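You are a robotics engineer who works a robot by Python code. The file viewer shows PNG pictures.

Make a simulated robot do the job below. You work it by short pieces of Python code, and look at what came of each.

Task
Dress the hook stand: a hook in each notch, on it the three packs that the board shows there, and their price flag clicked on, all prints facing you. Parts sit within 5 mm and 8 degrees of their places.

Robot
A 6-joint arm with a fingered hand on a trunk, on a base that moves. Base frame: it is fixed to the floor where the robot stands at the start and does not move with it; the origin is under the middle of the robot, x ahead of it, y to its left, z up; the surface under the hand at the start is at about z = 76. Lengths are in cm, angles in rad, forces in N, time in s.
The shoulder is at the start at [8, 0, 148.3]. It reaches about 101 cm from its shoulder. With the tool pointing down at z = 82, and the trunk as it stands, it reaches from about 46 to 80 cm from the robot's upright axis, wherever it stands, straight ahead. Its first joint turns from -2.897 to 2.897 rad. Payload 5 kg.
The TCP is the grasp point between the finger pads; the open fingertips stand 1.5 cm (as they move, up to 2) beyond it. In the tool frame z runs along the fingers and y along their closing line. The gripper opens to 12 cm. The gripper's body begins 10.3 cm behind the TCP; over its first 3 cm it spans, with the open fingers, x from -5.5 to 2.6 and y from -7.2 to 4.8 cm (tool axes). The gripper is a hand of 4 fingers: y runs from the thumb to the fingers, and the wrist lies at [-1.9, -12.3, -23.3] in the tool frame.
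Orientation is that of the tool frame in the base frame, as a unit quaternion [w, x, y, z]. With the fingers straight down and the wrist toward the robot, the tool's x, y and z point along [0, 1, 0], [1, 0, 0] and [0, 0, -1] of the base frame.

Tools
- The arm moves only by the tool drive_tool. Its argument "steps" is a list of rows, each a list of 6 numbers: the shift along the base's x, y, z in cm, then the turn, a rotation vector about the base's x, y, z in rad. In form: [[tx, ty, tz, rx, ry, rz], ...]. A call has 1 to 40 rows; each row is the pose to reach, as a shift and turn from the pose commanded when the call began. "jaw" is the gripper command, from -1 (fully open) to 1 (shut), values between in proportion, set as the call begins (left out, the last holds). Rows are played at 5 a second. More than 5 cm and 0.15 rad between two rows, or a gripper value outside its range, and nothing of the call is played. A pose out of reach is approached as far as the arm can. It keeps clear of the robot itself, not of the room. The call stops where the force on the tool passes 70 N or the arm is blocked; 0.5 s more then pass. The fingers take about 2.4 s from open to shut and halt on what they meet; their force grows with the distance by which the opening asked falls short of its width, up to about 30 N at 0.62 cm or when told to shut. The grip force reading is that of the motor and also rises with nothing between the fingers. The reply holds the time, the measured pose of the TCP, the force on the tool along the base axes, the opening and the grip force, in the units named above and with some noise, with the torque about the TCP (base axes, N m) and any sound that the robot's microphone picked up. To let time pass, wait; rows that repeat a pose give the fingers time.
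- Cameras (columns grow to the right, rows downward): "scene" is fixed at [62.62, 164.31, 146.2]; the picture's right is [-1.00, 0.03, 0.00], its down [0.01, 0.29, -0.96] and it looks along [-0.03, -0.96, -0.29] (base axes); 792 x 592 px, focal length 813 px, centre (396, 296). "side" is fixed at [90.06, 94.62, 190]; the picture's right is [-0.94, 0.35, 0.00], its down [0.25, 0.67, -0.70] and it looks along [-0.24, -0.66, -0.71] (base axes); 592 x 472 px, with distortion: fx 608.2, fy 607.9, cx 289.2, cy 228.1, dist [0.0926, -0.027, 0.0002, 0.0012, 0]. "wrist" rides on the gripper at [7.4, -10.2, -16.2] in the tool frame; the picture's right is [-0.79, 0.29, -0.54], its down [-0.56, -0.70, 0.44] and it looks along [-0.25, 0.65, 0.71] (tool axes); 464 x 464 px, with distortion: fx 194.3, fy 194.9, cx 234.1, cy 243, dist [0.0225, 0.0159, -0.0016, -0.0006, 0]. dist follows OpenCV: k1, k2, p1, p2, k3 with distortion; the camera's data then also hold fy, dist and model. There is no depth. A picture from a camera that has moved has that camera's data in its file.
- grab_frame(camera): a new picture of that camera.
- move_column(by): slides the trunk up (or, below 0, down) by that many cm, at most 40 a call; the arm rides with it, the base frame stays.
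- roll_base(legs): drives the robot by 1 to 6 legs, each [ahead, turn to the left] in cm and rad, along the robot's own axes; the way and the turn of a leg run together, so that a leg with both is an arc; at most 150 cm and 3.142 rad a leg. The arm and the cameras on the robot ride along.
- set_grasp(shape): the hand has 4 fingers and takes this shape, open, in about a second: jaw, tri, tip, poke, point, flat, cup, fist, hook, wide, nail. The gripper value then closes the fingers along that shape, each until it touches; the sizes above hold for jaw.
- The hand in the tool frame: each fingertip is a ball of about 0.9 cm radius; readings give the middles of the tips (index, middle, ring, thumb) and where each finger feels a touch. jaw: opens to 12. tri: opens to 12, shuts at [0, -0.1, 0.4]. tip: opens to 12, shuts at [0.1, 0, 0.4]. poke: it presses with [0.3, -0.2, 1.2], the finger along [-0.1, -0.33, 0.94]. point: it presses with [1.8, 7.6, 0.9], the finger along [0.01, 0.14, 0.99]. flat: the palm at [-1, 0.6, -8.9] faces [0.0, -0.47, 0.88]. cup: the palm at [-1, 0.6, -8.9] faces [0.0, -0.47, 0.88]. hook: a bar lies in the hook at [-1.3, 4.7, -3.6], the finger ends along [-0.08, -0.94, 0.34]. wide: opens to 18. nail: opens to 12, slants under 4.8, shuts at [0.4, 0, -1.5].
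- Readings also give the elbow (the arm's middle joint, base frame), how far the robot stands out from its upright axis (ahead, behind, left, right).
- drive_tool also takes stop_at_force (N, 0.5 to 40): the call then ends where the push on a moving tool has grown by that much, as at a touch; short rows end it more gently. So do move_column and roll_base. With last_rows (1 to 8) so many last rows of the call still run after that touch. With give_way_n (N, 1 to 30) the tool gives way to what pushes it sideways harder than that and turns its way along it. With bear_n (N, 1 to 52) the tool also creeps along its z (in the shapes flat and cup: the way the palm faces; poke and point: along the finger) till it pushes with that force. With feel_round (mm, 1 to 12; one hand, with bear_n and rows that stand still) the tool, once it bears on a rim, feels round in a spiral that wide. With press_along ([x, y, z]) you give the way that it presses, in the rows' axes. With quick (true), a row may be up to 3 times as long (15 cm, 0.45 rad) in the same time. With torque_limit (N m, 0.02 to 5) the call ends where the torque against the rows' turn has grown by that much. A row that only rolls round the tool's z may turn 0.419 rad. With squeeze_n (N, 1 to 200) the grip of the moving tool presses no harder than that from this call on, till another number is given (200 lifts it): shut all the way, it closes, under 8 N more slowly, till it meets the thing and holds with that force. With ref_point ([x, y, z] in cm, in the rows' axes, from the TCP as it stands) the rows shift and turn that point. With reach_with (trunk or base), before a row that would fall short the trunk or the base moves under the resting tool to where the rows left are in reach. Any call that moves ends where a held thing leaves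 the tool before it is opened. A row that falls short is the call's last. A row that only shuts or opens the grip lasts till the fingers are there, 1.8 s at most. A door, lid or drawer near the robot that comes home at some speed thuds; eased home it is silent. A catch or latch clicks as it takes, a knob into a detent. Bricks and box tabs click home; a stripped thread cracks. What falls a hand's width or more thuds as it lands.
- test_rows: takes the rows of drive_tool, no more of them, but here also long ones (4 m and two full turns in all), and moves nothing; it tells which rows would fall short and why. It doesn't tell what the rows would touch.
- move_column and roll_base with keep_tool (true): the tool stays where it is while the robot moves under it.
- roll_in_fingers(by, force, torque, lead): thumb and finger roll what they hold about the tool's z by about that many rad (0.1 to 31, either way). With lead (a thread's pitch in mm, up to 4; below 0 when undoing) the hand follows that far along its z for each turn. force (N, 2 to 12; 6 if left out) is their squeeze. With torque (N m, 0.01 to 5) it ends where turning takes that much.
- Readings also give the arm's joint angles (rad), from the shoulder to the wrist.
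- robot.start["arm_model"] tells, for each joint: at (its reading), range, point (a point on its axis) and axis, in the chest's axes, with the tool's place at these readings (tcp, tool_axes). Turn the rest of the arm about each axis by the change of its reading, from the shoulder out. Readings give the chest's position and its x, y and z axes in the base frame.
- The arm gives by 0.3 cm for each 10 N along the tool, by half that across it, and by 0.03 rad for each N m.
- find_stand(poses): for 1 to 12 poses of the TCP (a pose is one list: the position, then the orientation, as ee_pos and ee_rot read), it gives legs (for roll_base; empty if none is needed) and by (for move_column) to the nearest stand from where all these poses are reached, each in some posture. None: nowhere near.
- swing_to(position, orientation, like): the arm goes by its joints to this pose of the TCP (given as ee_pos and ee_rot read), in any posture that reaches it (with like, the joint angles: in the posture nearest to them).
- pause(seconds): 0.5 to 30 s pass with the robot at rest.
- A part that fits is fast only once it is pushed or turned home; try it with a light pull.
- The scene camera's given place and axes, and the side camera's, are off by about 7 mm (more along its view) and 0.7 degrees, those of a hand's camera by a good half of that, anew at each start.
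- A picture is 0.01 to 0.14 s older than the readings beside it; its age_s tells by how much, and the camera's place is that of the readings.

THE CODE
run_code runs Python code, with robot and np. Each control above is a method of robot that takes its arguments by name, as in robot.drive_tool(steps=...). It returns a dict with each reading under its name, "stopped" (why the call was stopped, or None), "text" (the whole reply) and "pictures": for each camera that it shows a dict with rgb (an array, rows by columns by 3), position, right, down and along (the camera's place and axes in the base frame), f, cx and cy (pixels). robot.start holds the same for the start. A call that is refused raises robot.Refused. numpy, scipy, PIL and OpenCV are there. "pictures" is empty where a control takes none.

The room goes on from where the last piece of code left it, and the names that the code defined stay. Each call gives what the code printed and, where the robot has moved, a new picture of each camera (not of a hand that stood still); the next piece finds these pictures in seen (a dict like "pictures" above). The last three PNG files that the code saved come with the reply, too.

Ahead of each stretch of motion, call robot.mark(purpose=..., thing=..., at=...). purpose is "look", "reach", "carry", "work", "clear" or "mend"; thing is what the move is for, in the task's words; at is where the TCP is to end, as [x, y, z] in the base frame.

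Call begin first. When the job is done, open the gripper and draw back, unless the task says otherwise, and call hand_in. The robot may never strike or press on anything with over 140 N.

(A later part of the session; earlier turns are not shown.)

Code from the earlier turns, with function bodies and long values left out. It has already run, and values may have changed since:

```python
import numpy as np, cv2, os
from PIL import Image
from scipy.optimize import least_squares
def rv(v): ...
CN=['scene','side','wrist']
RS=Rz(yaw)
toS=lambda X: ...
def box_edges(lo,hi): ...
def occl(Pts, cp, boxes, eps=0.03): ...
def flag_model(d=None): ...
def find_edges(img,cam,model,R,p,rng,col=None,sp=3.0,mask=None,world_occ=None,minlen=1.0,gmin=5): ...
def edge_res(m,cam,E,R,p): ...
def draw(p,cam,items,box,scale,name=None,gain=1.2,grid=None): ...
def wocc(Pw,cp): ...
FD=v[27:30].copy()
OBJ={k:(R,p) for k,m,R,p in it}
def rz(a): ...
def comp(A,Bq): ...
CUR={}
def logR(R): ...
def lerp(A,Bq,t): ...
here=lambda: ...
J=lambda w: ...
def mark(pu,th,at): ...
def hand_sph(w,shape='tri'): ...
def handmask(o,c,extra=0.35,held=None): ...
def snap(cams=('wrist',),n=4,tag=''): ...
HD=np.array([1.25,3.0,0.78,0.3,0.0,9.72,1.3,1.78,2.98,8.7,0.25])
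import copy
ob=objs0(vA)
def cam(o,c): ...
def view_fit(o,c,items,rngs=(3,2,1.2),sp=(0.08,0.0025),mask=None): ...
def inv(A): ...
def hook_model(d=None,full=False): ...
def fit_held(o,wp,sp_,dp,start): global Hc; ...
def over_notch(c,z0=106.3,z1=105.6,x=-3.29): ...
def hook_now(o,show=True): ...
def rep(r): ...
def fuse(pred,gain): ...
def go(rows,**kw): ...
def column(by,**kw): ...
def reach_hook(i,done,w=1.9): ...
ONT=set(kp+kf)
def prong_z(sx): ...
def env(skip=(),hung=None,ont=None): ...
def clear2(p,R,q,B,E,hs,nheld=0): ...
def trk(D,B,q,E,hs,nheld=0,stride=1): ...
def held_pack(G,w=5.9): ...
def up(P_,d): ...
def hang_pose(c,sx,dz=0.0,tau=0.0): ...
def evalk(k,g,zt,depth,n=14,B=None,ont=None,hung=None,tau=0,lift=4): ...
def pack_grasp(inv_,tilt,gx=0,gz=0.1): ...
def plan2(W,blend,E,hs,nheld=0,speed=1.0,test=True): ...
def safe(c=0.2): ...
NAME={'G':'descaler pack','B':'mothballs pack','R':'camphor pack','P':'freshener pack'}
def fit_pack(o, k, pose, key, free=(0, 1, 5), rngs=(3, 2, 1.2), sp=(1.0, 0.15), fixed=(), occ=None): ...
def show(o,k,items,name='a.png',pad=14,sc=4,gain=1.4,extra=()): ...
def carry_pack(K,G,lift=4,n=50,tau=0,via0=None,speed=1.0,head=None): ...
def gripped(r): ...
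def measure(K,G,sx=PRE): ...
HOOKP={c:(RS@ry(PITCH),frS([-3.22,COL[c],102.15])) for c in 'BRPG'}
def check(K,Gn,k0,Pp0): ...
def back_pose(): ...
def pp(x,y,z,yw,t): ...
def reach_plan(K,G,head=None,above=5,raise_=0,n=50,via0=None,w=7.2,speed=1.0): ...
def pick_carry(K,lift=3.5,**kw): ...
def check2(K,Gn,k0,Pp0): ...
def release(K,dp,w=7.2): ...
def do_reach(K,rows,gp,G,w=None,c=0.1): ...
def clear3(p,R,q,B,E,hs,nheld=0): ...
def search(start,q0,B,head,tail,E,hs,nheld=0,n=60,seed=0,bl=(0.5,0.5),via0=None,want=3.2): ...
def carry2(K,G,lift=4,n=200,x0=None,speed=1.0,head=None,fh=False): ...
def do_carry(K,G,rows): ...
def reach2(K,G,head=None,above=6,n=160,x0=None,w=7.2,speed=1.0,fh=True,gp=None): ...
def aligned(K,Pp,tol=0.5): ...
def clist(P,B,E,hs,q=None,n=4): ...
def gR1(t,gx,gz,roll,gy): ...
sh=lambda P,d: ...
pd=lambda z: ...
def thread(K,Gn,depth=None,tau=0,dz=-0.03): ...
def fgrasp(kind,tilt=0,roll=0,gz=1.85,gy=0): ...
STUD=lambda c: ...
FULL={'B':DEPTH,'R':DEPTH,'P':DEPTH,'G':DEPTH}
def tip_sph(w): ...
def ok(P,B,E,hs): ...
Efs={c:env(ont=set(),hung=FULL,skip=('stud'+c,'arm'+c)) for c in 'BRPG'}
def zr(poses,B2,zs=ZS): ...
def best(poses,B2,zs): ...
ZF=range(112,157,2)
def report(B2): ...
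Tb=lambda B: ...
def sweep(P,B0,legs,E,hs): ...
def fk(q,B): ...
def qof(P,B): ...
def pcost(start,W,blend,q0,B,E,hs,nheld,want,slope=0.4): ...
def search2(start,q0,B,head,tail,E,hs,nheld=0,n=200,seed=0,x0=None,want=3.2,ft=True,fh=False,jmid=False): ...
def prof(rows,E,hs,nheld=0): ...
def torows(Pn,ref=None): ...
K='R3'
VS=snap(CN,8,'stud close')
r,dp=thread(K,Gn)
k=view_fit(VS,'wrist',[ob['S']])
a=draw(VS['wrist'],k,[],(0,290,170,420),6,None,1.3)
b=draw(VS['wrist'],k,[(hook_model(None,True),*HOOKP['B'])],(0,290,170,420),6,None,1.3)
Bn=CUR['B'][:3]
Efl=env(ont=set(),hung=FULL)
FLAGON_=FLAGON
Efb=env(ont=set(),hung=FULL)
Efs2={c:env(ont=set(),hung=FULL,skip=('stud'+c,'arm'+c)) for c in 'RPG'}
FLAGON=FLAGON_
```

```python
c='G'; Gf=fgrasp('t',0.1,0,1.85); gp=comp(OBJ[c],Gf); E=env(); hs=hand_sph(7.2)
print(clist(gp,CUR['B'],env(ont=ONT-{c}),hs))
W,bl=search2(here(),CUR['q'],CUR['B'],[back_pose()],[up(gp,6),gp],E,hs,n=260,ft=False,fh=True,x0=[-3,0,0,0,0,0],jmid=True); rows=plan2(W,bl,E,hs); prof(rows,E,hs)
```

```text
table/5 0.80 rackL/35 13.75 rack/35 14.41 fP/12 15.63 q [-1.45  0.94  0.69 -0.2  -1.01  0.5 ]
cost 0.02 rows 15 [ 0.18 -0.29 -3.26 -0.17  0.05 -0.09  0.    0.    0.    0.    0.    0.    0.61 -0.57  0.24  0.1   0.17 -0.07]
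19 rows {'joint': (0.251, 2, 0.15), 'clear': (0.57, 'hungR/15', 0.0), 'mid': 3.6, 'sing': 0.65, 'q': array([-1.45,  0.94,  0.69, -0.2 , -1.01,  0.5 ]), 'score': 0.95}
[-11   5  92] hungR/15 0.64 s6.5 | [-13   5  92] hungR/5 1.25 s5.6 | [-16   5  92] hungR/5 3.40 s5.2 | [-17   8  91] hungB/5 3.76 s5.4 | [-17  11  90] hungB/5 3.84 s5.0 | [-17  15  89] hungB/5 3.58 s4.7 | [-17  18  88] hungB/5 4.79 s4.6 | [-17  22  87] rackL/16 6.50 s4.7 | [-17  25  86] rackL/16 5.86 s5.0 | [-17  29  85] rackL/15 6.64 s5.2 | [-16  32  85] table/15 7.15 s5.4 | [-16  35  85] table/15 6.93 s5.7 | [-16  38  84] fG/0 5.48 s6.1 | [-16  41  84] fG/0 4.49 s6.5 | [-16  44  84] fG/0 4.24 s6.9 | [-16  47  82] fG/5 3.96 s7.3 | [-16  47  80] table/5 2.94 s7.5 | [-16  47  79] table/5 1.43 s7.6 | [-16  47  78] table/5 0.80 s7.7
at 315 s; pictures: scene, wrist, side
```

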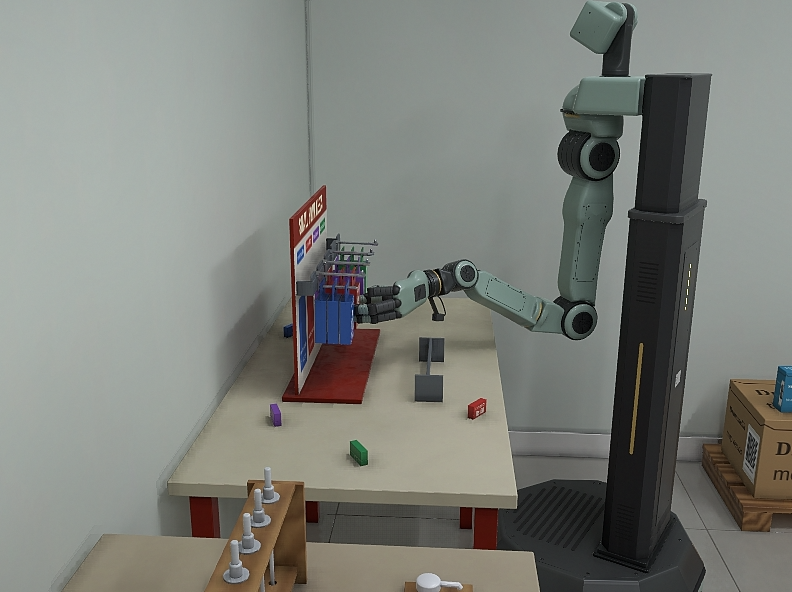

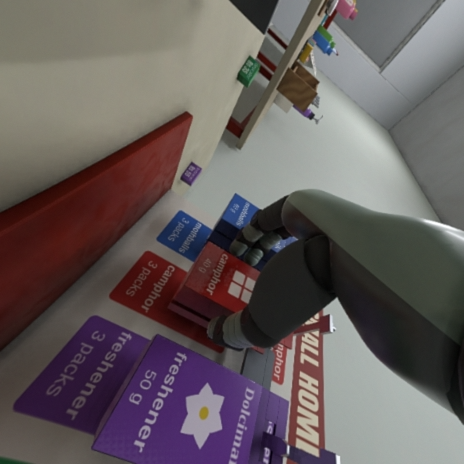

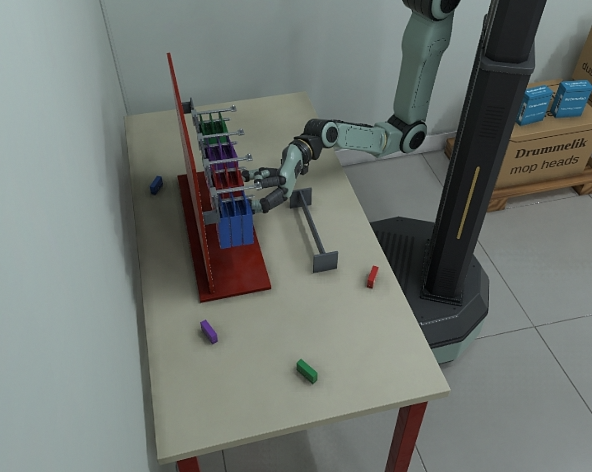

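```python
print(NAME)
FN={c:NAME[c].replace(' pack','')+' price flag' for c in NAME}; print(FN)
def tri3(V,k,items,pt,name='a.png',r=(26,22),sc=(6,9,9),wr=None):
    out=[]
    if wr is None: out.append(show(V,k,items,None,pad=26,sc=sc[0]))
    else: out.append(draw(V['wrist'],k,items,wr,sc[0],None,1.4))
    for cn,s_ in zip(('scene','side'),sc[1:]):
        u=cam(V,cn).proj(pt).astype(int); out.append(draw(V[cn],cam(V,cn),items,(u[0]-r[0],u[1]-r[1],u[0]+r[0],u[1]+r[1]),s_,None,1.3))
    h=max(z.shape[0] for z in out); Image.fromarray(np.hstack([np.pad(z,((0,h-z.shape[0]),(0,0),(0,0))) for z in out])).save(name)
rows=plan2(W[:2]+[sh(gp,[0,-0.7,4.5])],[0.5,0.5],E,hs); prof(rows,E,hs); safe()
mark('reach',FN[c],gp[1]); r=go(rows)
V=snap(CN,4,'over flag G'); k=cam(V,'wrist'); Pf=fit_pack(V,k,OBJ[c],c); Pf2=fit_pack(V,k,OBJ[c],c,fixed=('scene','side'))
tri3(V,k,[(flag_model(),*Pf)],Pf[1]+[0,0,1.4])
```

```text
{'G': 'descaler pack', 'B': 'mothballs pack', 'R': 'camphor pack', 'P': 'freshener pack'}
{'G': 'descaler price flag', 'B': 'mothballs price flag', 'R': 'camphor price flag', 'P': 'freshener price flag'}
18 rows {'joint': (0.251, 2, 0.16), 'clear': (0.57, 'hungR/15', 0.0), 'mid': 3.6, 'sing': 0.65, 'q': array([-1.44,  0.92,  0.86, -0.18, -1.16,  0.46]), 'score': 0.95}
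[-11   5  92] hungR/15 0.64 s6.5 | [-13   5  92] hungR/5 1.28 s5.6 | [-16   6  92] hungR/5 3.45 s5.2 | [-17   8  91] hungB/5 3.77 s5.4 | [-17  11  90] hungB/5 3.83 s5.0 | [-17  15  89] hungB/5 3.58 s4.7 | [-17  18  88] hungB/5 4.90 s4.6 | [-17  22  87] rackL/16 6.37 s4.7 | [-17  25  86] rackL/16 5.74 s5.0 | [-17  29  85] rackL/15 6.59 s5.2 | [-16  32  84] table/15 6.66 s5.5 | [-16  35  84] table/15 6.26 s5.8 | [-16  38  84] fG/0 4.81 s6.2 | [-16  41  83] fG/0 3.64 s6.6 | [-16  43  83] fG/0 3.50 s6.9 | [-16  45  83] fG/5 3.75 s7.1 | [-16  46  83] fG/5 3.93 s7.3 | [-16  47  83] fG/5 4.03 s7.3
stop:  | time 319.2 ee_pos [64.06, 30.81, 82.7] force [0.3, -0.3, 0.3] grip_width 7.16 gripper_force 0.1 | z_trunk 123.86
fit G [ 0.117 -0.058  0.     0.     0.    -0.001] sd [0.016 0.025 0.011] n [52] med 0.06
fit G [ 0.08  -0.033  0.     0.     0.     0.003] sd [0.017 0.026 0.011] n [50, 48, 37] med 0.24
at 319 s; pictures: scene, wrist, side, a.png
```

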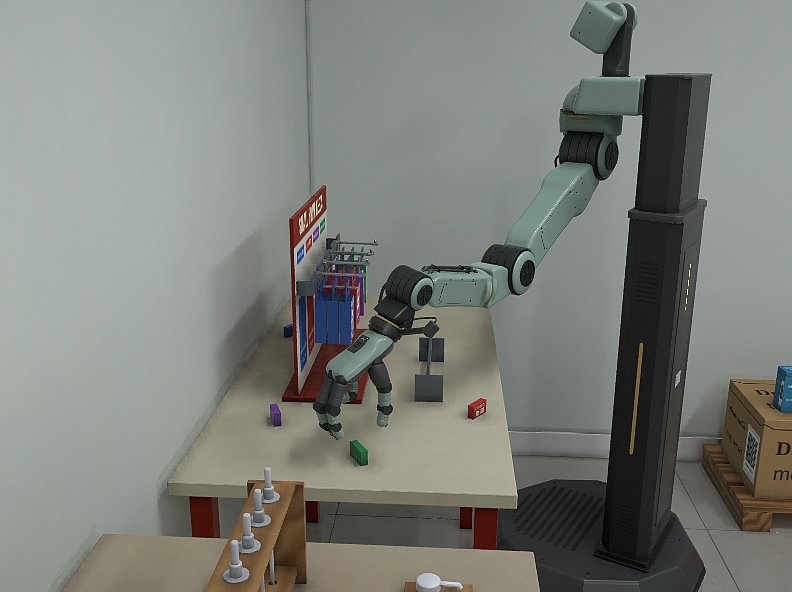

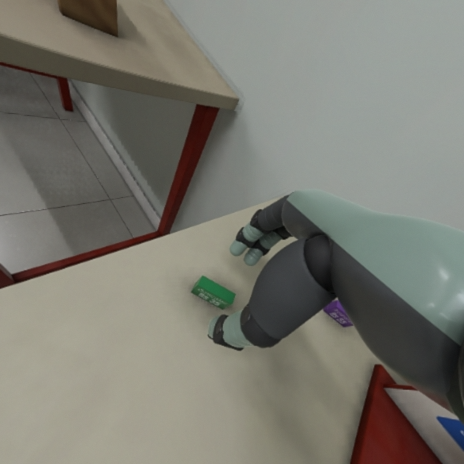

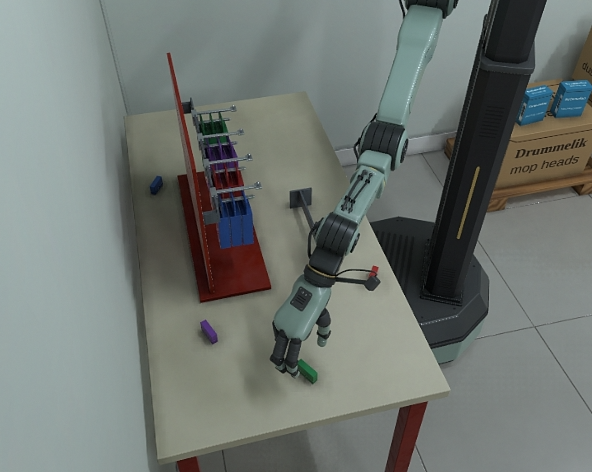

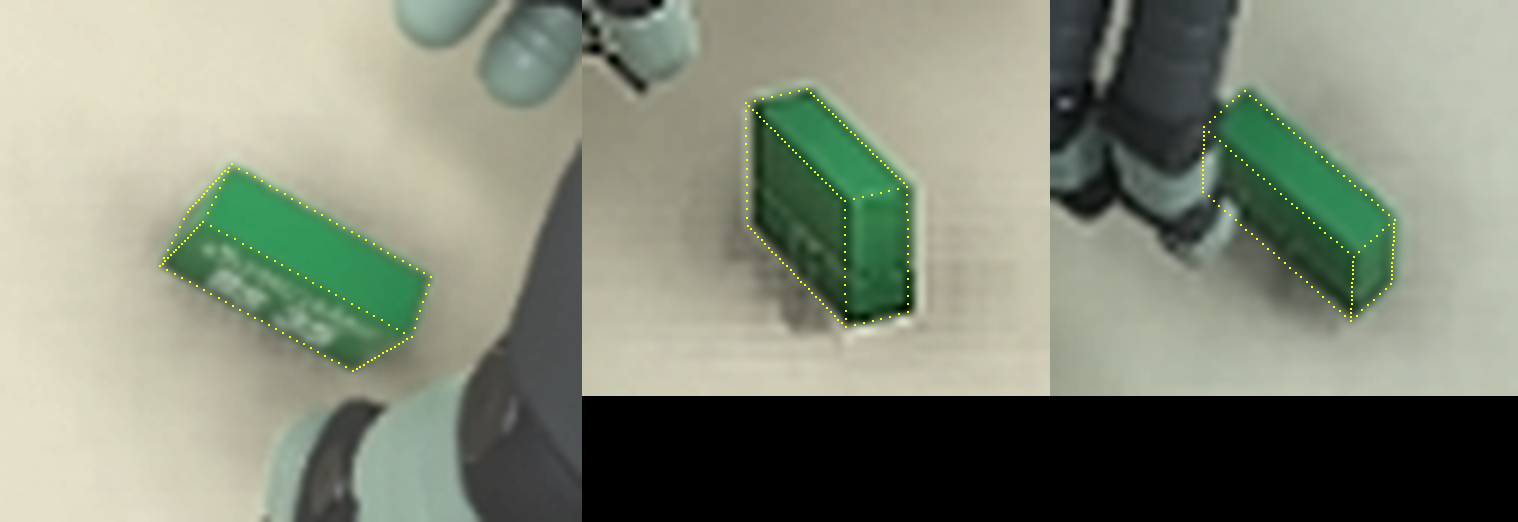

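```python
OBJ[c]=Pf2; gp=comp(OBJ[c],Gf); hs=hand_sph(3.2)
rows=plan2([up(gp,2.5),gp],[0.5],E,hs,speed=0.35); safe(0.3)
r=go(rows,jaw=J(3.0)); print(comp(inv(OBJ[c]),here())[1],Gf[1],r['fingertips'])
V=snap(CN,4,'at flag G'); k=cam(V,'wrist'); Pf=fit_pack(V,k,OBJ[c],c)
tp=np.array(r['fingertips']); print('tips in flag frame',((CUR['p']+tp@CUR['R'].T-Pf[1])@Pf[0]).round(2))
tri3(V,k,[(flag_model(),*Pf)],Pf[1]+[0,0,1.4])
```

```text
4 rows {'joint': (0.386, 2, 0.91), 'clear': (0.74, 'fG/15', 0.91), 'mid': 0.8, 'sing': 1.0, 'q': array([-1.45,  0.94,  0.69, -0.2 , -1.  ,  0.5 ]), 'score': 0.31699466329270465}
stop:  | time 320.5 ee_pos [64.25, 31.25, 78.21] force [0.0, 0.0, 0.2] grip_width 3.14 gripper_force 0.1 | z_trunk 123.86
[ 0.071 -0.063  2.277] [ 0.08  -0.042  2.268] [[1.05, 2.44, 0.59], [-1.09, 2.4, 0.5], [-3.3, -0.75, -6.46], [0.01, -2.66, 0.48]]
fit G [ 0.009 -0.022  0.     0.     0.    -0.009] sd [0.042 0.019 0.024] n [34] med 0.04
tips in flag frame [[ 2.49  1.08  1.79]
 [ 2.47 -1.05  1.67]
 [-0.65 -3.98  8.38]
 [-2.6  -0.01  1.8 ]]
at 320 s; pictures: scene, wrist, side, a.png
```

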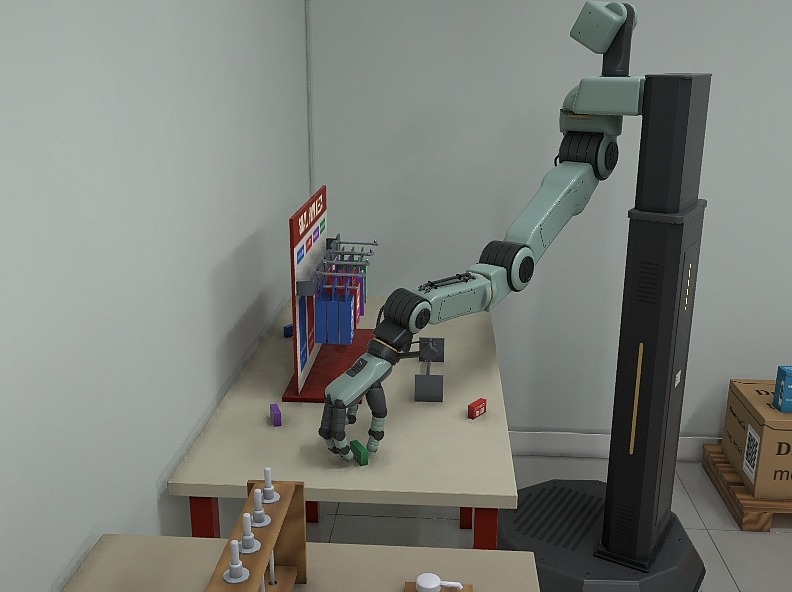

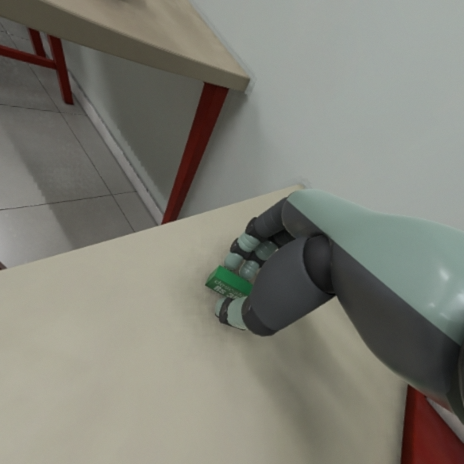

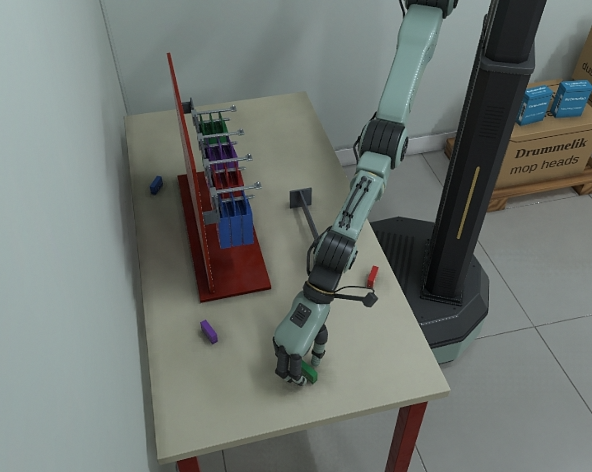

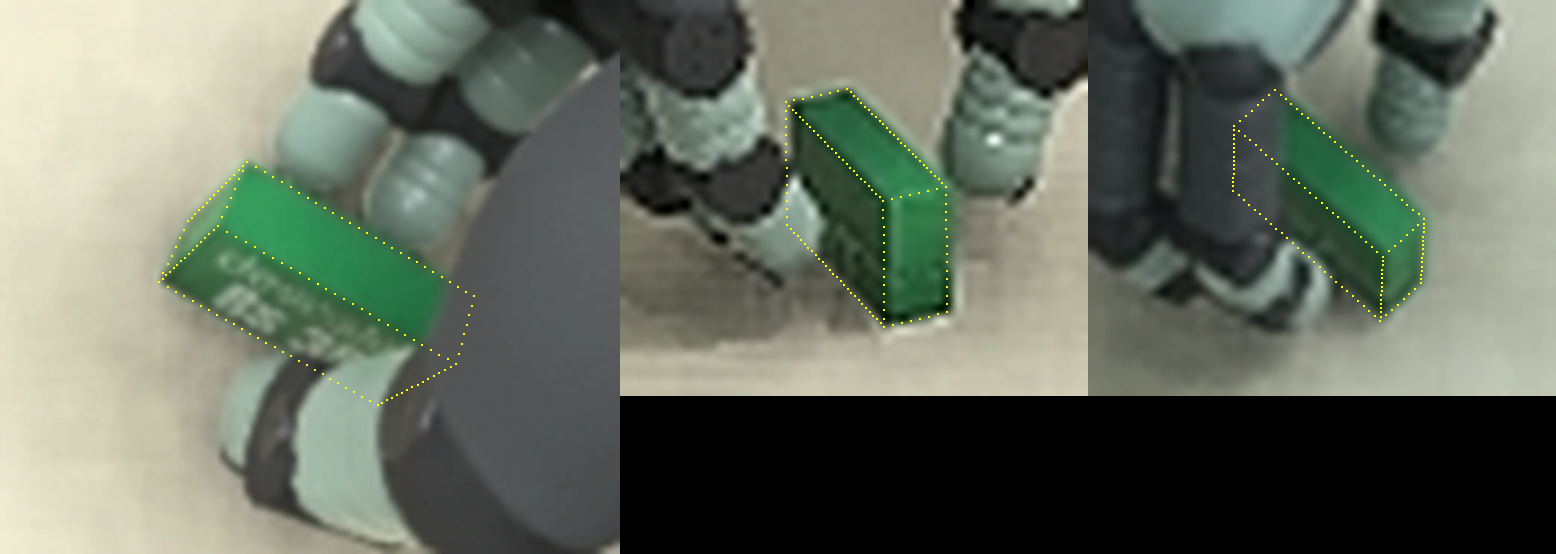

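```python
r=go([[0]*6],jaw=1,squeeze_n=12); print(r['fingertips'])
V=snap(CN,4,'pinched flag G'); k=cam(V,'wrist'); Pf3=fit_pack(V,k,Pf,c,free=range(6),sp=(0.3,0.1),fixed=('scene','side'))
tp=np.array(r['fingertips']); print('tips in flag frame',((CUR['p']+tp@CUR['R'].T-Pf3[1])@Pf3[0]).round(2))
tri3(V,k,[(flag_model(),*Pf3)],Pf[1]+[0,0,1.4])
```

```text
stop:  | time 322.2 ee_pos [64.27, 31.26, 78.23] force [0.1, 0.0, 0.2] mean force [0.16, 0.27, 0.13] grip_width 0.9 gripper_force 11.9 touch [[1.2, 0.47, 0.48], [-1.26, 0.57, 0.4], None, [0.08, -0.76, 0.31]] | z_trunk 123.86
[[1.23, 1.19, 0.55], [-1.17, 1.21, 0.51], [-3.35, -0.79, -7.24], [0.02, -1.66, 0.19]]
fit G [-0.159 -0.002  0.069 -0.003  0.018  0.007] sd [0.058 0.033 0.056 0.017 0.019 0.024] n [24, 18, 17] med 0.08
tips in flag frame [[ 1.37  1.22  1.82]
 [ 1.4  -1.17  1.61]
 [-0.72 -4.15  9.06]
 [-1.48 -0.03  2.01]]
at 322 s; pictures: scene, wrist, side, a.png
```

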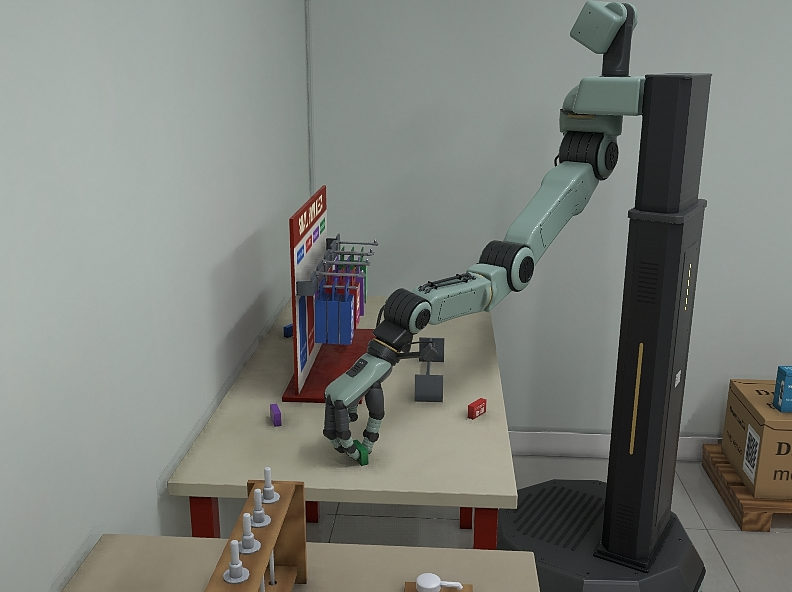

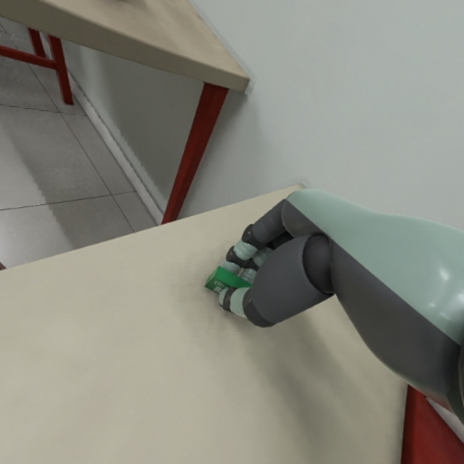

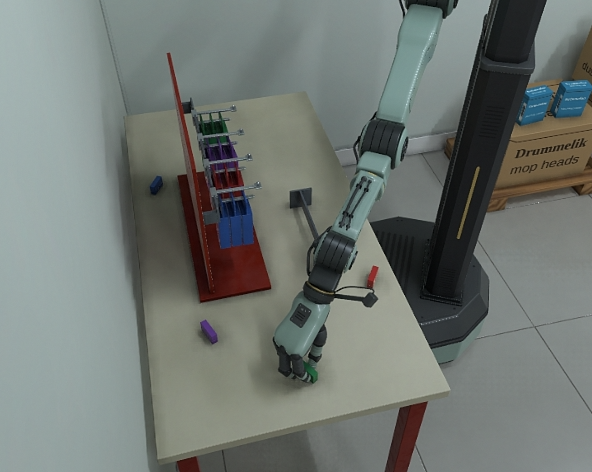

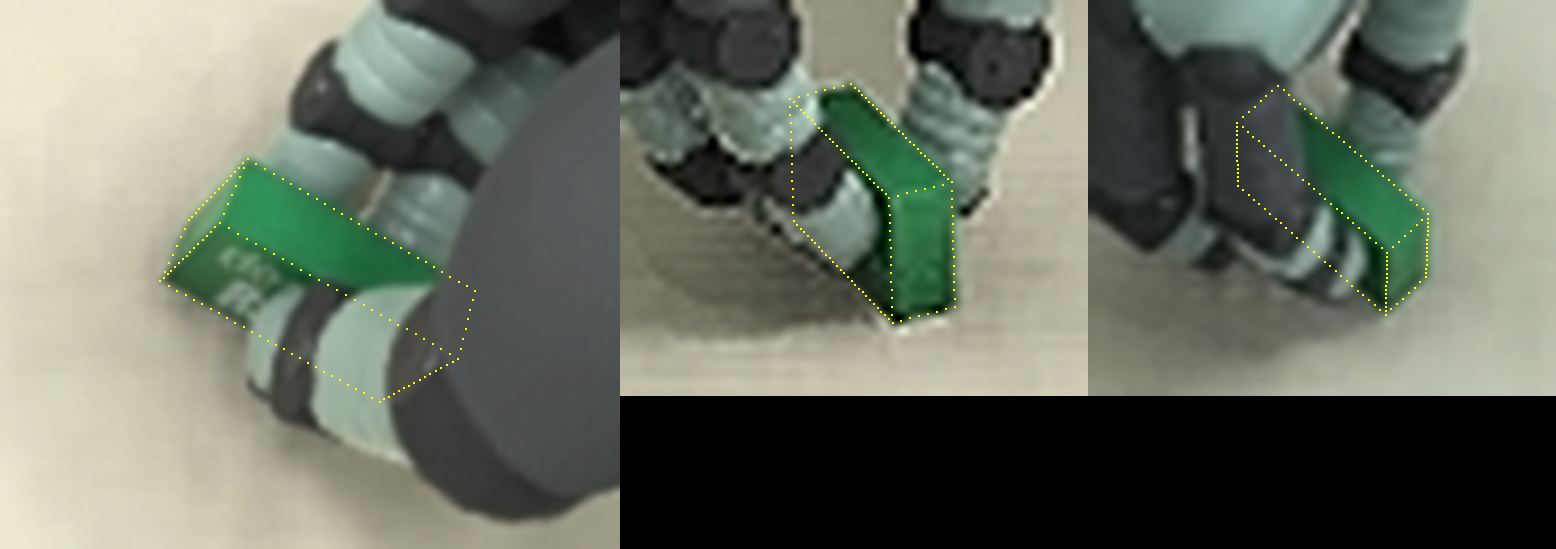

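```python
def held_flag(G,w=1.4,tip=False):
    Ri,pi_=inv(G); S=[(*(pi_+Ri@np.array([0,y,z])),0.7) for y in (-1.75,0,1.75) for z in (0.7,2.1)]
    return np.vstack([tip_sph(w) if tip else hand_sph(w),S]),len(S)
def STUD(c,dz=0):
    R,p=HOOKP[c]; return R.copy(),p+R@np.array([-9.72,0,0])+[0,0,dz]
print(toS(STUD('G')[1]),logR(RS.T@STUD('G')[0]))
Gh=comp(inv(Pf3),here()); mark('carry',FN[c],comp(STUD(c),Gh)[1]); r=column(22); ONT.discard(c)
V=snap(CN,4,'lifted flag G'); k=cam(V,'wrist'); Pf4=fit_pack(V,k,comp(here(),inv(Gh)),c,free=range(6),sp=(0.3,0.1),fixed=('scene','side'))
tri3(V,k,[(flag_model(),*Pf4)],Pf4[1]+[0,0,1.4])
Gh=comp(inv(Pf4),here()); hs,nhd=held_flag(Gh); E=env(); T=comp(STUD(c,2.3),Gh)
W,bl=search2(here(),CUR['q'],CUR['B'],[],[sh(T,[-1,3,2.5]),T],E,hs,nhd,n=200,ft=True,x0=[-5,0,3,0,0,0]); rows=plan2(W,bl,E,hs,nhd); prof(rows,E,hs,nhd)
```

```text
[-12.937 -15.    101.907] [-0.    -0.025 -0.   ]
stop:  | time 325.6 ee_pos [64.28, 31.37, 100.16] force [0.4, 0.0, 0.0] grip_width 0.93 gripper_force 12.1 touch [[1.11, 0.45, 0.48], [-1.25, 0.65, 0.41], None, [-0.03, -0.88, 0.25]] | z_trunk 145.87
fit G [-0.087 -0.008 -0.024  0.001  0.003  0.007] sd [0.065 0.038 0.058 0.023 0.023 0.027] n [24, 21, 16] med 0.13
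cost 0.02 rows 15 [-5.   -0.27  2.8  -0.1   0.17 -0.03  0.   -0.16 -0.08  0.11 -0.04  0.    0.    0.    0.    0.    0.    0.  ]
19 rows {'joint': (0.154, 4, 0.6), 'clear': (1.26, 'studG/34', 0.99), 'mid': 3.4, 'sing': 1.0, 'q': array([-0.49,  0.2 ,  2.19,  0.08, -1.69,  0.08]), 'score': 1.0266666666666666}
[-16  46 100] board/24 21.81 s7.6 | [-16  44 101] board/21 20.34 s7.4 | [-16  41 102] board/21 18.01 s7.1 | [-17  37 103] board/21 15.43 s6.8 | [-17  33 104] bar/12 13.12 s6.5 | [-18  29 105] studB/11 10.87 s6.2 | [-18  25 105] studB/32 7.85 s5.9 | [-18  21 106] studB/5 4.89 s5.7 | [-18  17 107] studB/5 3.41 s5.5 | [-18  13 107] studB/0 4.06 s5.3 | [-18   8 108] studR/5 4.12 s5.2 | [-17   4 108] studR/5 3.93 s5.2 | [-16   0 108] studP/32 4.55 s5.2 | [-15  -4 108] studP/32 3.53 s5.2 | [-15  -8 108] studP/36 3.51 s5.2 | [-14 -11 108] studG/32 3.18 s5.2 | [-13 -13 108] studG/32 2.47 s5.2 | [-13 -15 107] studG/32 1.65 s5.1 | [-13 -15 106] studG/34 1.26 s5.1
at 326 s; pictures: scene, wrist, side, a.png
```

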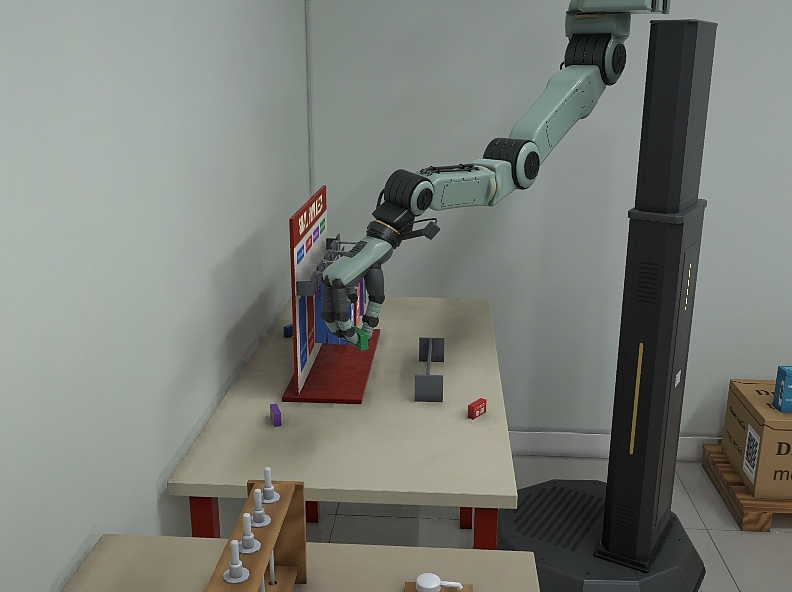

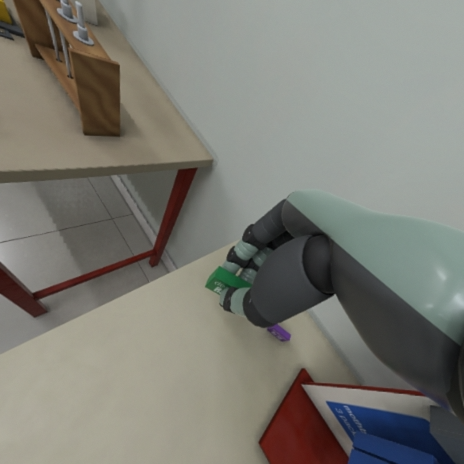

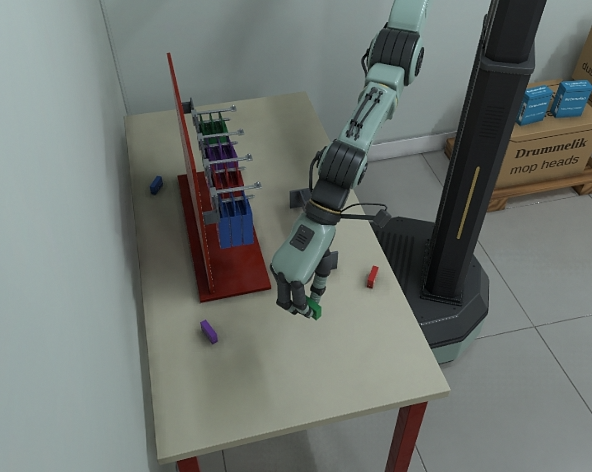

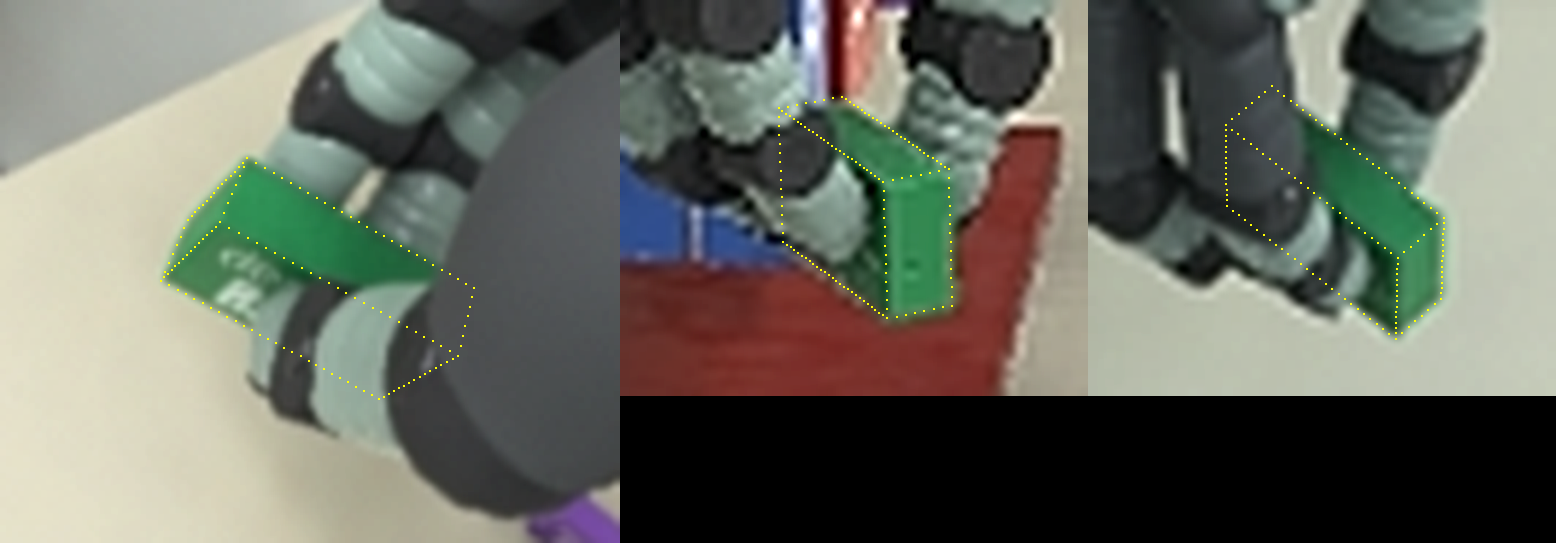

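```python
VF=snap(('scene','side'),10,'studs free')
T=comp(STUD(c,3.6),Gh)
W,bl=search2(here(),CUR['q'],CUR['B'],[],[sh(T,[-1,4,1.2]),T],E,hs,nhd,n=150,ft=True,x0=CUR['via']); rows=plan2(W,bl,E,hs,nhd); safe(0.8); assert CUR['cost']<0.3
r=go(rows); assert not r['stopped']
V=snap(CN,6,'flag G over stud'); k=view_fit(V,'wrist',[ob['S']],sp=(0.08,0.002)); Pf=fit_pack(V,k,comp(here(),inv(Gh)),c,free=range(6),sp=(0.3,0.05),fixed=('scene','side'))
print('flag rel stud',comp(inv(STUD(c)),Pf)[1],logR(STUD(c)[0].T@Pf[0]))
tri3(V,k,[(flag_model(),*Pf),(hook_model(None,True),*HOOKP[c])],STUD(c,2.5)[1],sc=(7,10,10),r=(22,24),wr=(170,245,260,335))
tri3(V,k,[],STUD(c,2.5)[1],'b.png',sc=(7,10,10),r=(22,24),wr=(170,245,260,335))
```

```text
cost 0.02 rows 15 [-4.37  0.43  2.8  -0.13  0.15 -0.04  0.28 -0.45  0.03  0.11 -0.04  0.    0.    0.    0.    0.    0.    0.  ]
19 rows {'joint': (0.161, 4, 0.61), 'clear': (2.56, 'studG/34', 0.99), 'mid': 3.2, 'sing': 1.0, 'q': array([-0.49,  0.22,  2.21,  0.08, -1.73,  0.08]), 'score': 1.0733333333333335}
stop:  | time 329.7 ee_pos [60.33, -31.12, 107.86] force [-0.2, -0.1, -1.3] grip_width 0.92 gripper_force 12.6 touch [[1.1, 0.55, 0.47], [-1.23, 0.59, 0.4], None, [-0.06, -0.78, 0.31]] | z_trunk 145.87
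view [-0.049  0.069  0.063  0.002  0.001  0.002] med 0.1 166
fit G [ 0.069  0.078 -0.041  0.001 -0.014  0.017] sd [0.099 0.042 0.088 0.024 0.034 0.039] n [24, 5, 7] med 0.11
flag rel stud [ 0.111 -0.058  3.613] [ 0.001 -0.014  0.019]
at 330 s; pictures: scene, wrist, side, a.png, b.png
```

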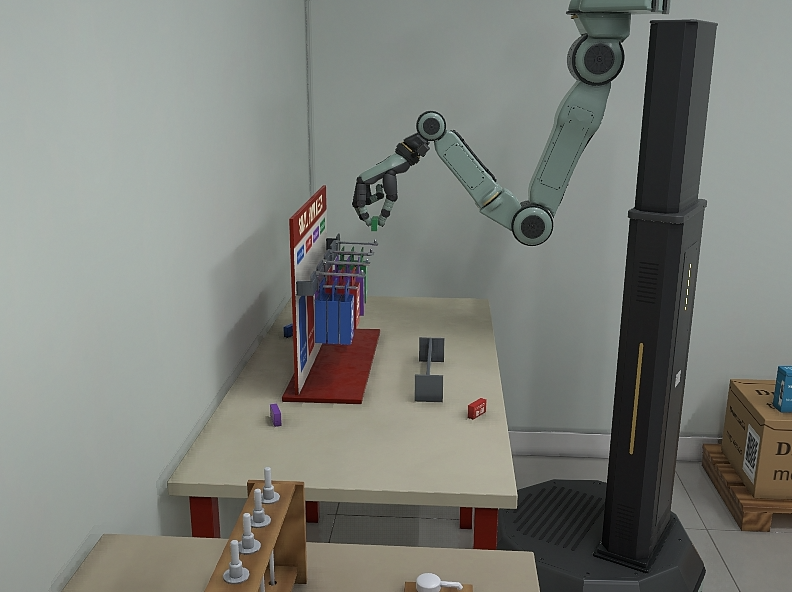

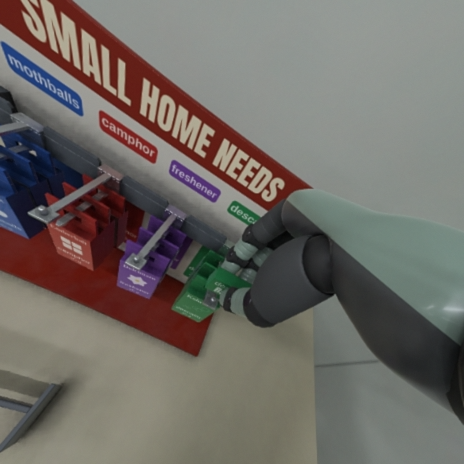

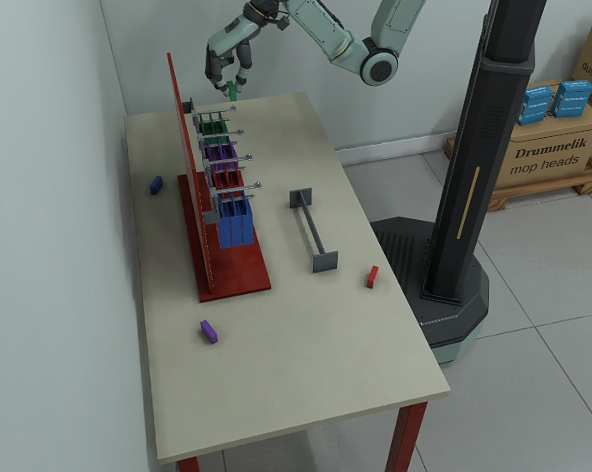

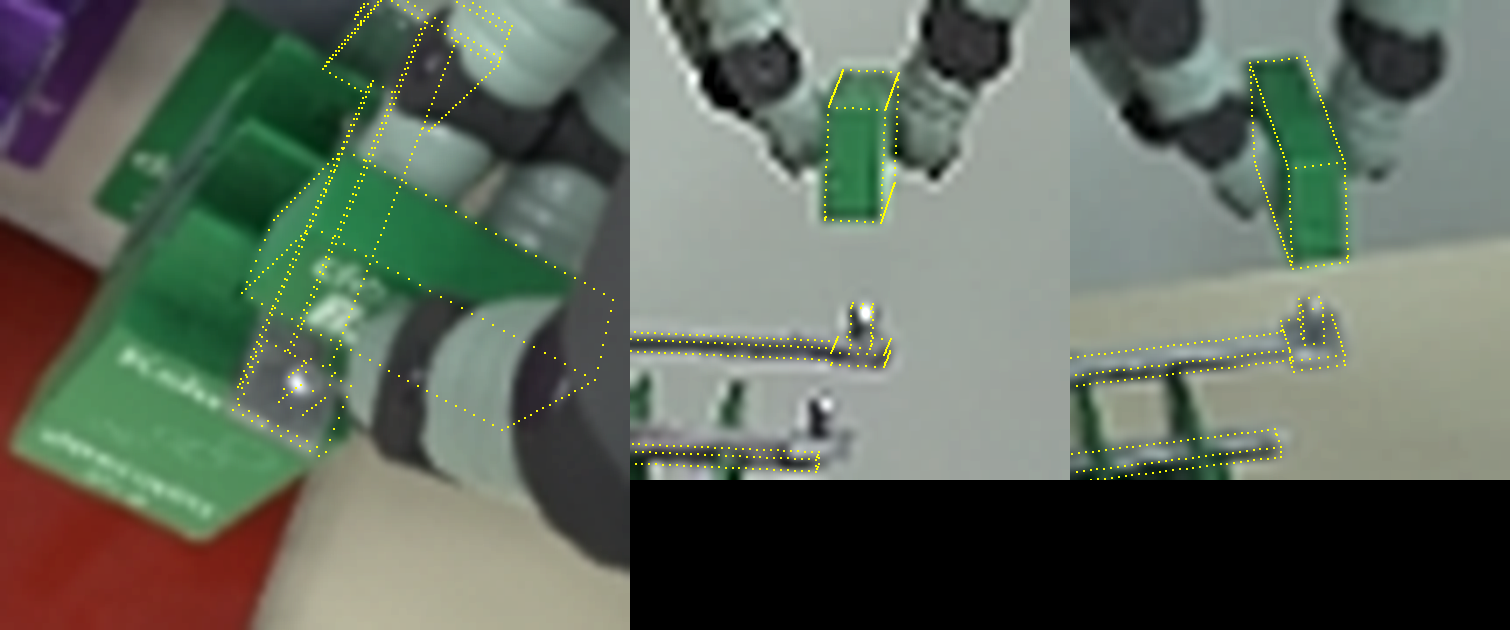

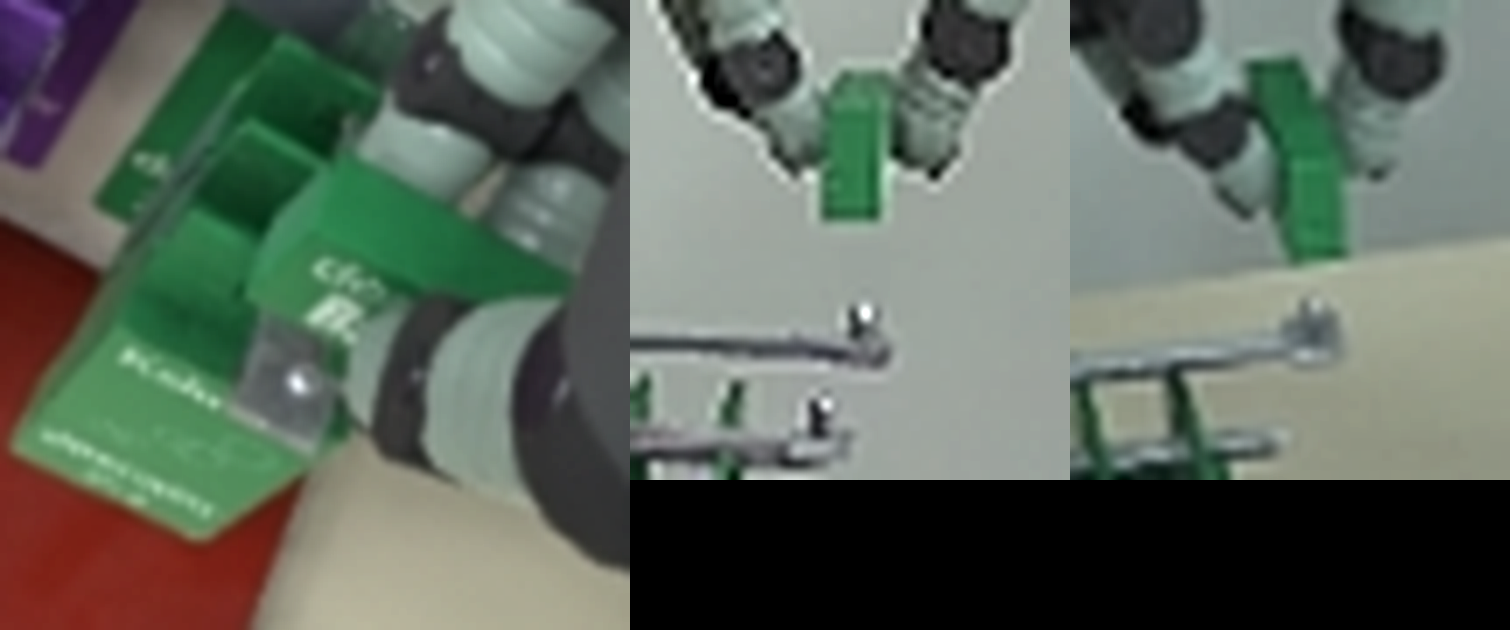

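```python
def tipmodel():
    E_,bx=hook_model(None,True); sd,sw,aw,at,ad,sx,pl,pw,pz,pt,pr=HD
    plt=([-sx-pl/2,-pw/2,-at],[-sx+pl/2,pw/2,0]); arm=([-sx+pl/2,-aw/2,-at],[-sx+6,aw/2,0]); st=([-sx-.27,-.27,0],[-sx+.27,.27,0.95])
    Ee=[e for e in box_edges(*plt) if abs(e[0][2]-e[1][2])<1e-9 and not (e[0][0]==e[1][0]==plt[1][0])]+[e for e in box_edges(*arm) if abs(e[0][0]-e[1][0])>1]
    return np.array(Ee),[plt,arm,st]
def rel_fit(V,c,Pf0,tip=False,show_=True,sph=(0.12,0.12,0.08,0.008)):
    fm=flag_model(); hm=tipmodel(); k0=cam(V,'wrist'); mw=handmask(V,'wrist',0.15)
    if not tip: fe=(np.array([e for e in fm[0] if e[0][1]>0 and e[1][1]>0]+[e for e in fm[0] if e[0][2]>1 and e[1][2]>1 and e[0][1]!=e[1][1]]),fm[1])
    else: fe=fm
    sg=np.r_[[.25]*3,[.04]*3,sph,[.08]*3,[.002]*3]; x=np.zeros(16); ims={cn:V[cn]['rgb'].astype(np.float32) for cn in CN}
    def un(x):
        F=(Pf0[0]@rv(x[3:6]),Pf0[1]+RS@x[:3]); R,p=HOOKP[c]; R2=rz(x[9])@R; tp=p+R@[-9.72,0,0]; H=(R2,tp+RS@x[6:9]-R2@[-9.72,0,0])
        k=copy.copy(k0); k.p=k0.p+x[10:13]; k.R=rv(x[13:16])@k0.R; return F,H,k
    for rng in (2.5,1.6,1.1):
        F,H,k=un(x); M=[]
        foc=lambda Pw,cp:occl((Pw-F[1])@F[0],F[0].T@(cp-F[1]),fm[1])
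        M.append(('wrist',0,fm,find_edges(ims['wrist'],k,fm,*F,rng,c,1.5,mw),0.25))
        M.append(('wrist',1,hm,find_edges(ims['wrist'],k,hm,*H,rng,None,1.5,mw,foc),0.3))
        M.append(('wrist',2,ob['S'][0],find_edges(ims['wrist'],k,*ob['S'][:3],rng,ob['S'][3],4,handmask(V,'wrist'),wocc),0.5))
        for cn in ('scene','side'):
            M.append((cn,0,fe,find_edges(ims[cn],cam(V,cn),fe,*F,min(rng,1.3),c,1.2,handmask(V,cn,0.0) if tip else None),0.3))
            M.append((cn,1,hm,find_edges(ims[cn],cam(V,cn),hm,*H,min(rng,1.1),None,1.5,None,foc),0.6))
        def f(x):
            F,H,k=un(x); r=np.concatenate([edge_res(e,k if cn=='wrist' else cam(V,cn),m[0],*(F,H,ob['S'][1:3])[w])/s_ for cn,w,m,e,s_ in M])
            return np.r_[np.sign(r)*np.sqrt(np.log1p(r*r/2.25)*2.25)*0.6,x/sg]
        s=least_squares(f,x); x=s.x
    F,H,k=un(x); S_=(H[0],H[1]+H[0]@[-9.72,0,0]); rel=comp(inv(S_),F); C=np.linalg.inv(s.jac.T@s.jac); A=np.zeros((3,16)); A[:,:3]=np.eye(3); A[:,6:9]=-np.eye(3)
    print('flag',x[:6].round(3),'hook',x[6:10].round(3),'cam',x[10:].round(3),'n',[0 if e is None else len(e['idx']) for _,_,_,e,_ in M])
    print('REL',rel[1].round(3),'sd',np.sqrt(np.diag(A@C@A.T)).round(3),'turn',logR(rel[0]).round(3))
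    if show_:
        u=k.proj(lerp(F,S_,0.5)[1]).astype(int); tri3(V,k,[(fm,*F),(hook_model(None,True),*H)],lerp(F,S_,0.3)[1],sc=(8,11,11),r=(19,22),wr=(u[0]-38,u[1]-42,u[0]+38,u[1]+30))
    return F,S_,k
F,S_,k=rel_fit(V,c,Pf)
```

```text
flag [ 0.147 -0.048 -0.008  0.002 -0.016  0.027] hook [-0.021  0.083  0.01  -0.001] cam [ 0.02   0.018  0.023  0.002 -0.     0.001] n [37, 9, 19, 32, 0, 42, 17]
REL [ 0.279 -0.189  3.591] sd [0.11  0.044 0.09 ] turn [ 0.003 -0.03   0.046]
at 330 s; pictures: a.png
```

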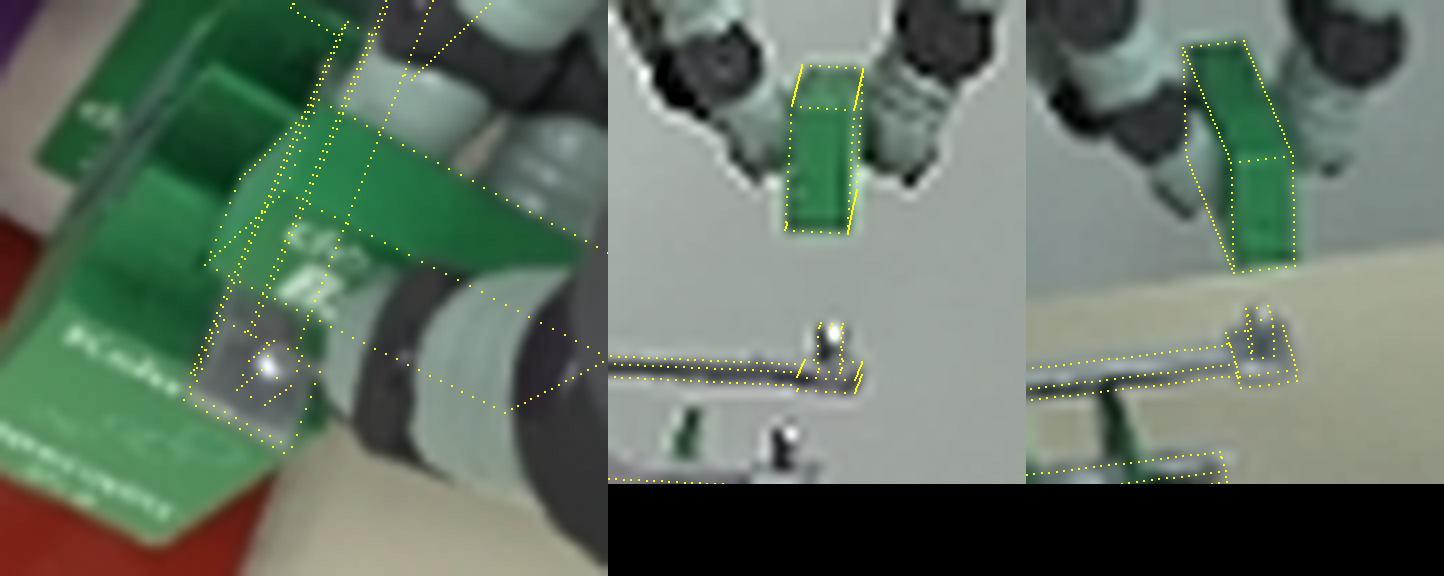

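```python
def lower_flag(F,S_,rel=None,z1=1.3,z2=-0.05,st=0.15,stop=5):
    if rel is not None: F=comp(S_,rel)
    Gn=comp(inv(F),here()); at=lambda z:comp(comp(S_,(np.eye(3),np.array([0,0,z]))),Gn)
    z0_=comp(inv(S_),F)[1][2]; A=lerp(here(),at(z0_),0.6); A=(A[0],A[1]+[0,0,-0.45]); Ps=[A]+[at(z) for z in list(np.arange(z0_-0.95,z1+0.05,-0.45))+list(np.arange(z1,z2-0.01,-st))]
    r=go(torows(Ps),stop_at_force=stop); print('flag rel stud by the arm',comp(inv(S_),comp(here(),inv(Gn)))[1].round(2),len(Ps),'rows'); return r,Gn
mark('work',FN[c],comp(STUD(c),Gh)[1])
r,Gn=lower_flag(F,S_,rel=(rv(np.array([0,-0.02,0.035])),np.array([0.22,-0.17,3.59])))
V=snap(CN,5,'flag G lowered'); k=cam(V,'wrist'); Pf=comp(here(),inv(Gn))
u=k.proj(Pf[1]).astype(int); tri3(V,k,[],Pf[1]+[0,0,1],'b.png',sc=(8,11,11),r=(19,22),wr=(u[0]-38,u[1]-42,u[0]+38,u[1]+30)); print(r['text'])
```

```text
stop:  | time 333.0 ee_pos [60.31, -30.72, 104.3] force [0.1, 1.6, 2.7] grip_width 0.92 gripper_force 12.4 touch [[1.12, 0.49, 0.52], [-1.21, 0.56, 0.36], None, [-0.02, -0.89, 0.32]] | z_trunk 145.73
  >> heard snap
flag rel stud by the arm [ 0.    0.02 -0.02] 14 rows
time: 333.0
ee_pos: [60.31, -30.72, 104.3]
ee_rot: [-0.022, 0.752, 0.657, 0.048]
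force: [0.1, 1.6, 2.7]
torque: [0.0, -0.01, 0.01]
grip_width: 0.92
gripper_force: 12.4
shape: tri
fingertips: [[1.06, 1.17, 0.51], [-1.24, 1.21, 0.45], [-3.29, -0.42, -7.77], [0.02, -1.66, 0.19]]
touch: [[1.12, 0.49, 0.52], [-1.21, 0.56, 0.36], -, [-0.02, -0.89, 0.32]]
joint angles: [-0.504, 0.168, 0.0, 2.162, 0.054, -1.651, 0.101]
elbow: [19.68, -30.93, 106.48]
joints allow a turn about the tool's z of: [1.047, -1.396]
trunk travel left (down, up): [-73.8, 10.2]
robot x, y, heading: [2.35, -25.83, -0.598]
stands out: [57.4, 29.6, 33.8, 33.8]
chest position: [2.64, -25.39, 145.73]
chest axes: [[0.8278, -0.561, 0.0003], [0.561, 0.8278, 0.0], [-0.0002, 0.0002, 1.0]]
heard: snap
at 333 s; pictures: scene, wrist, side, b.png
```

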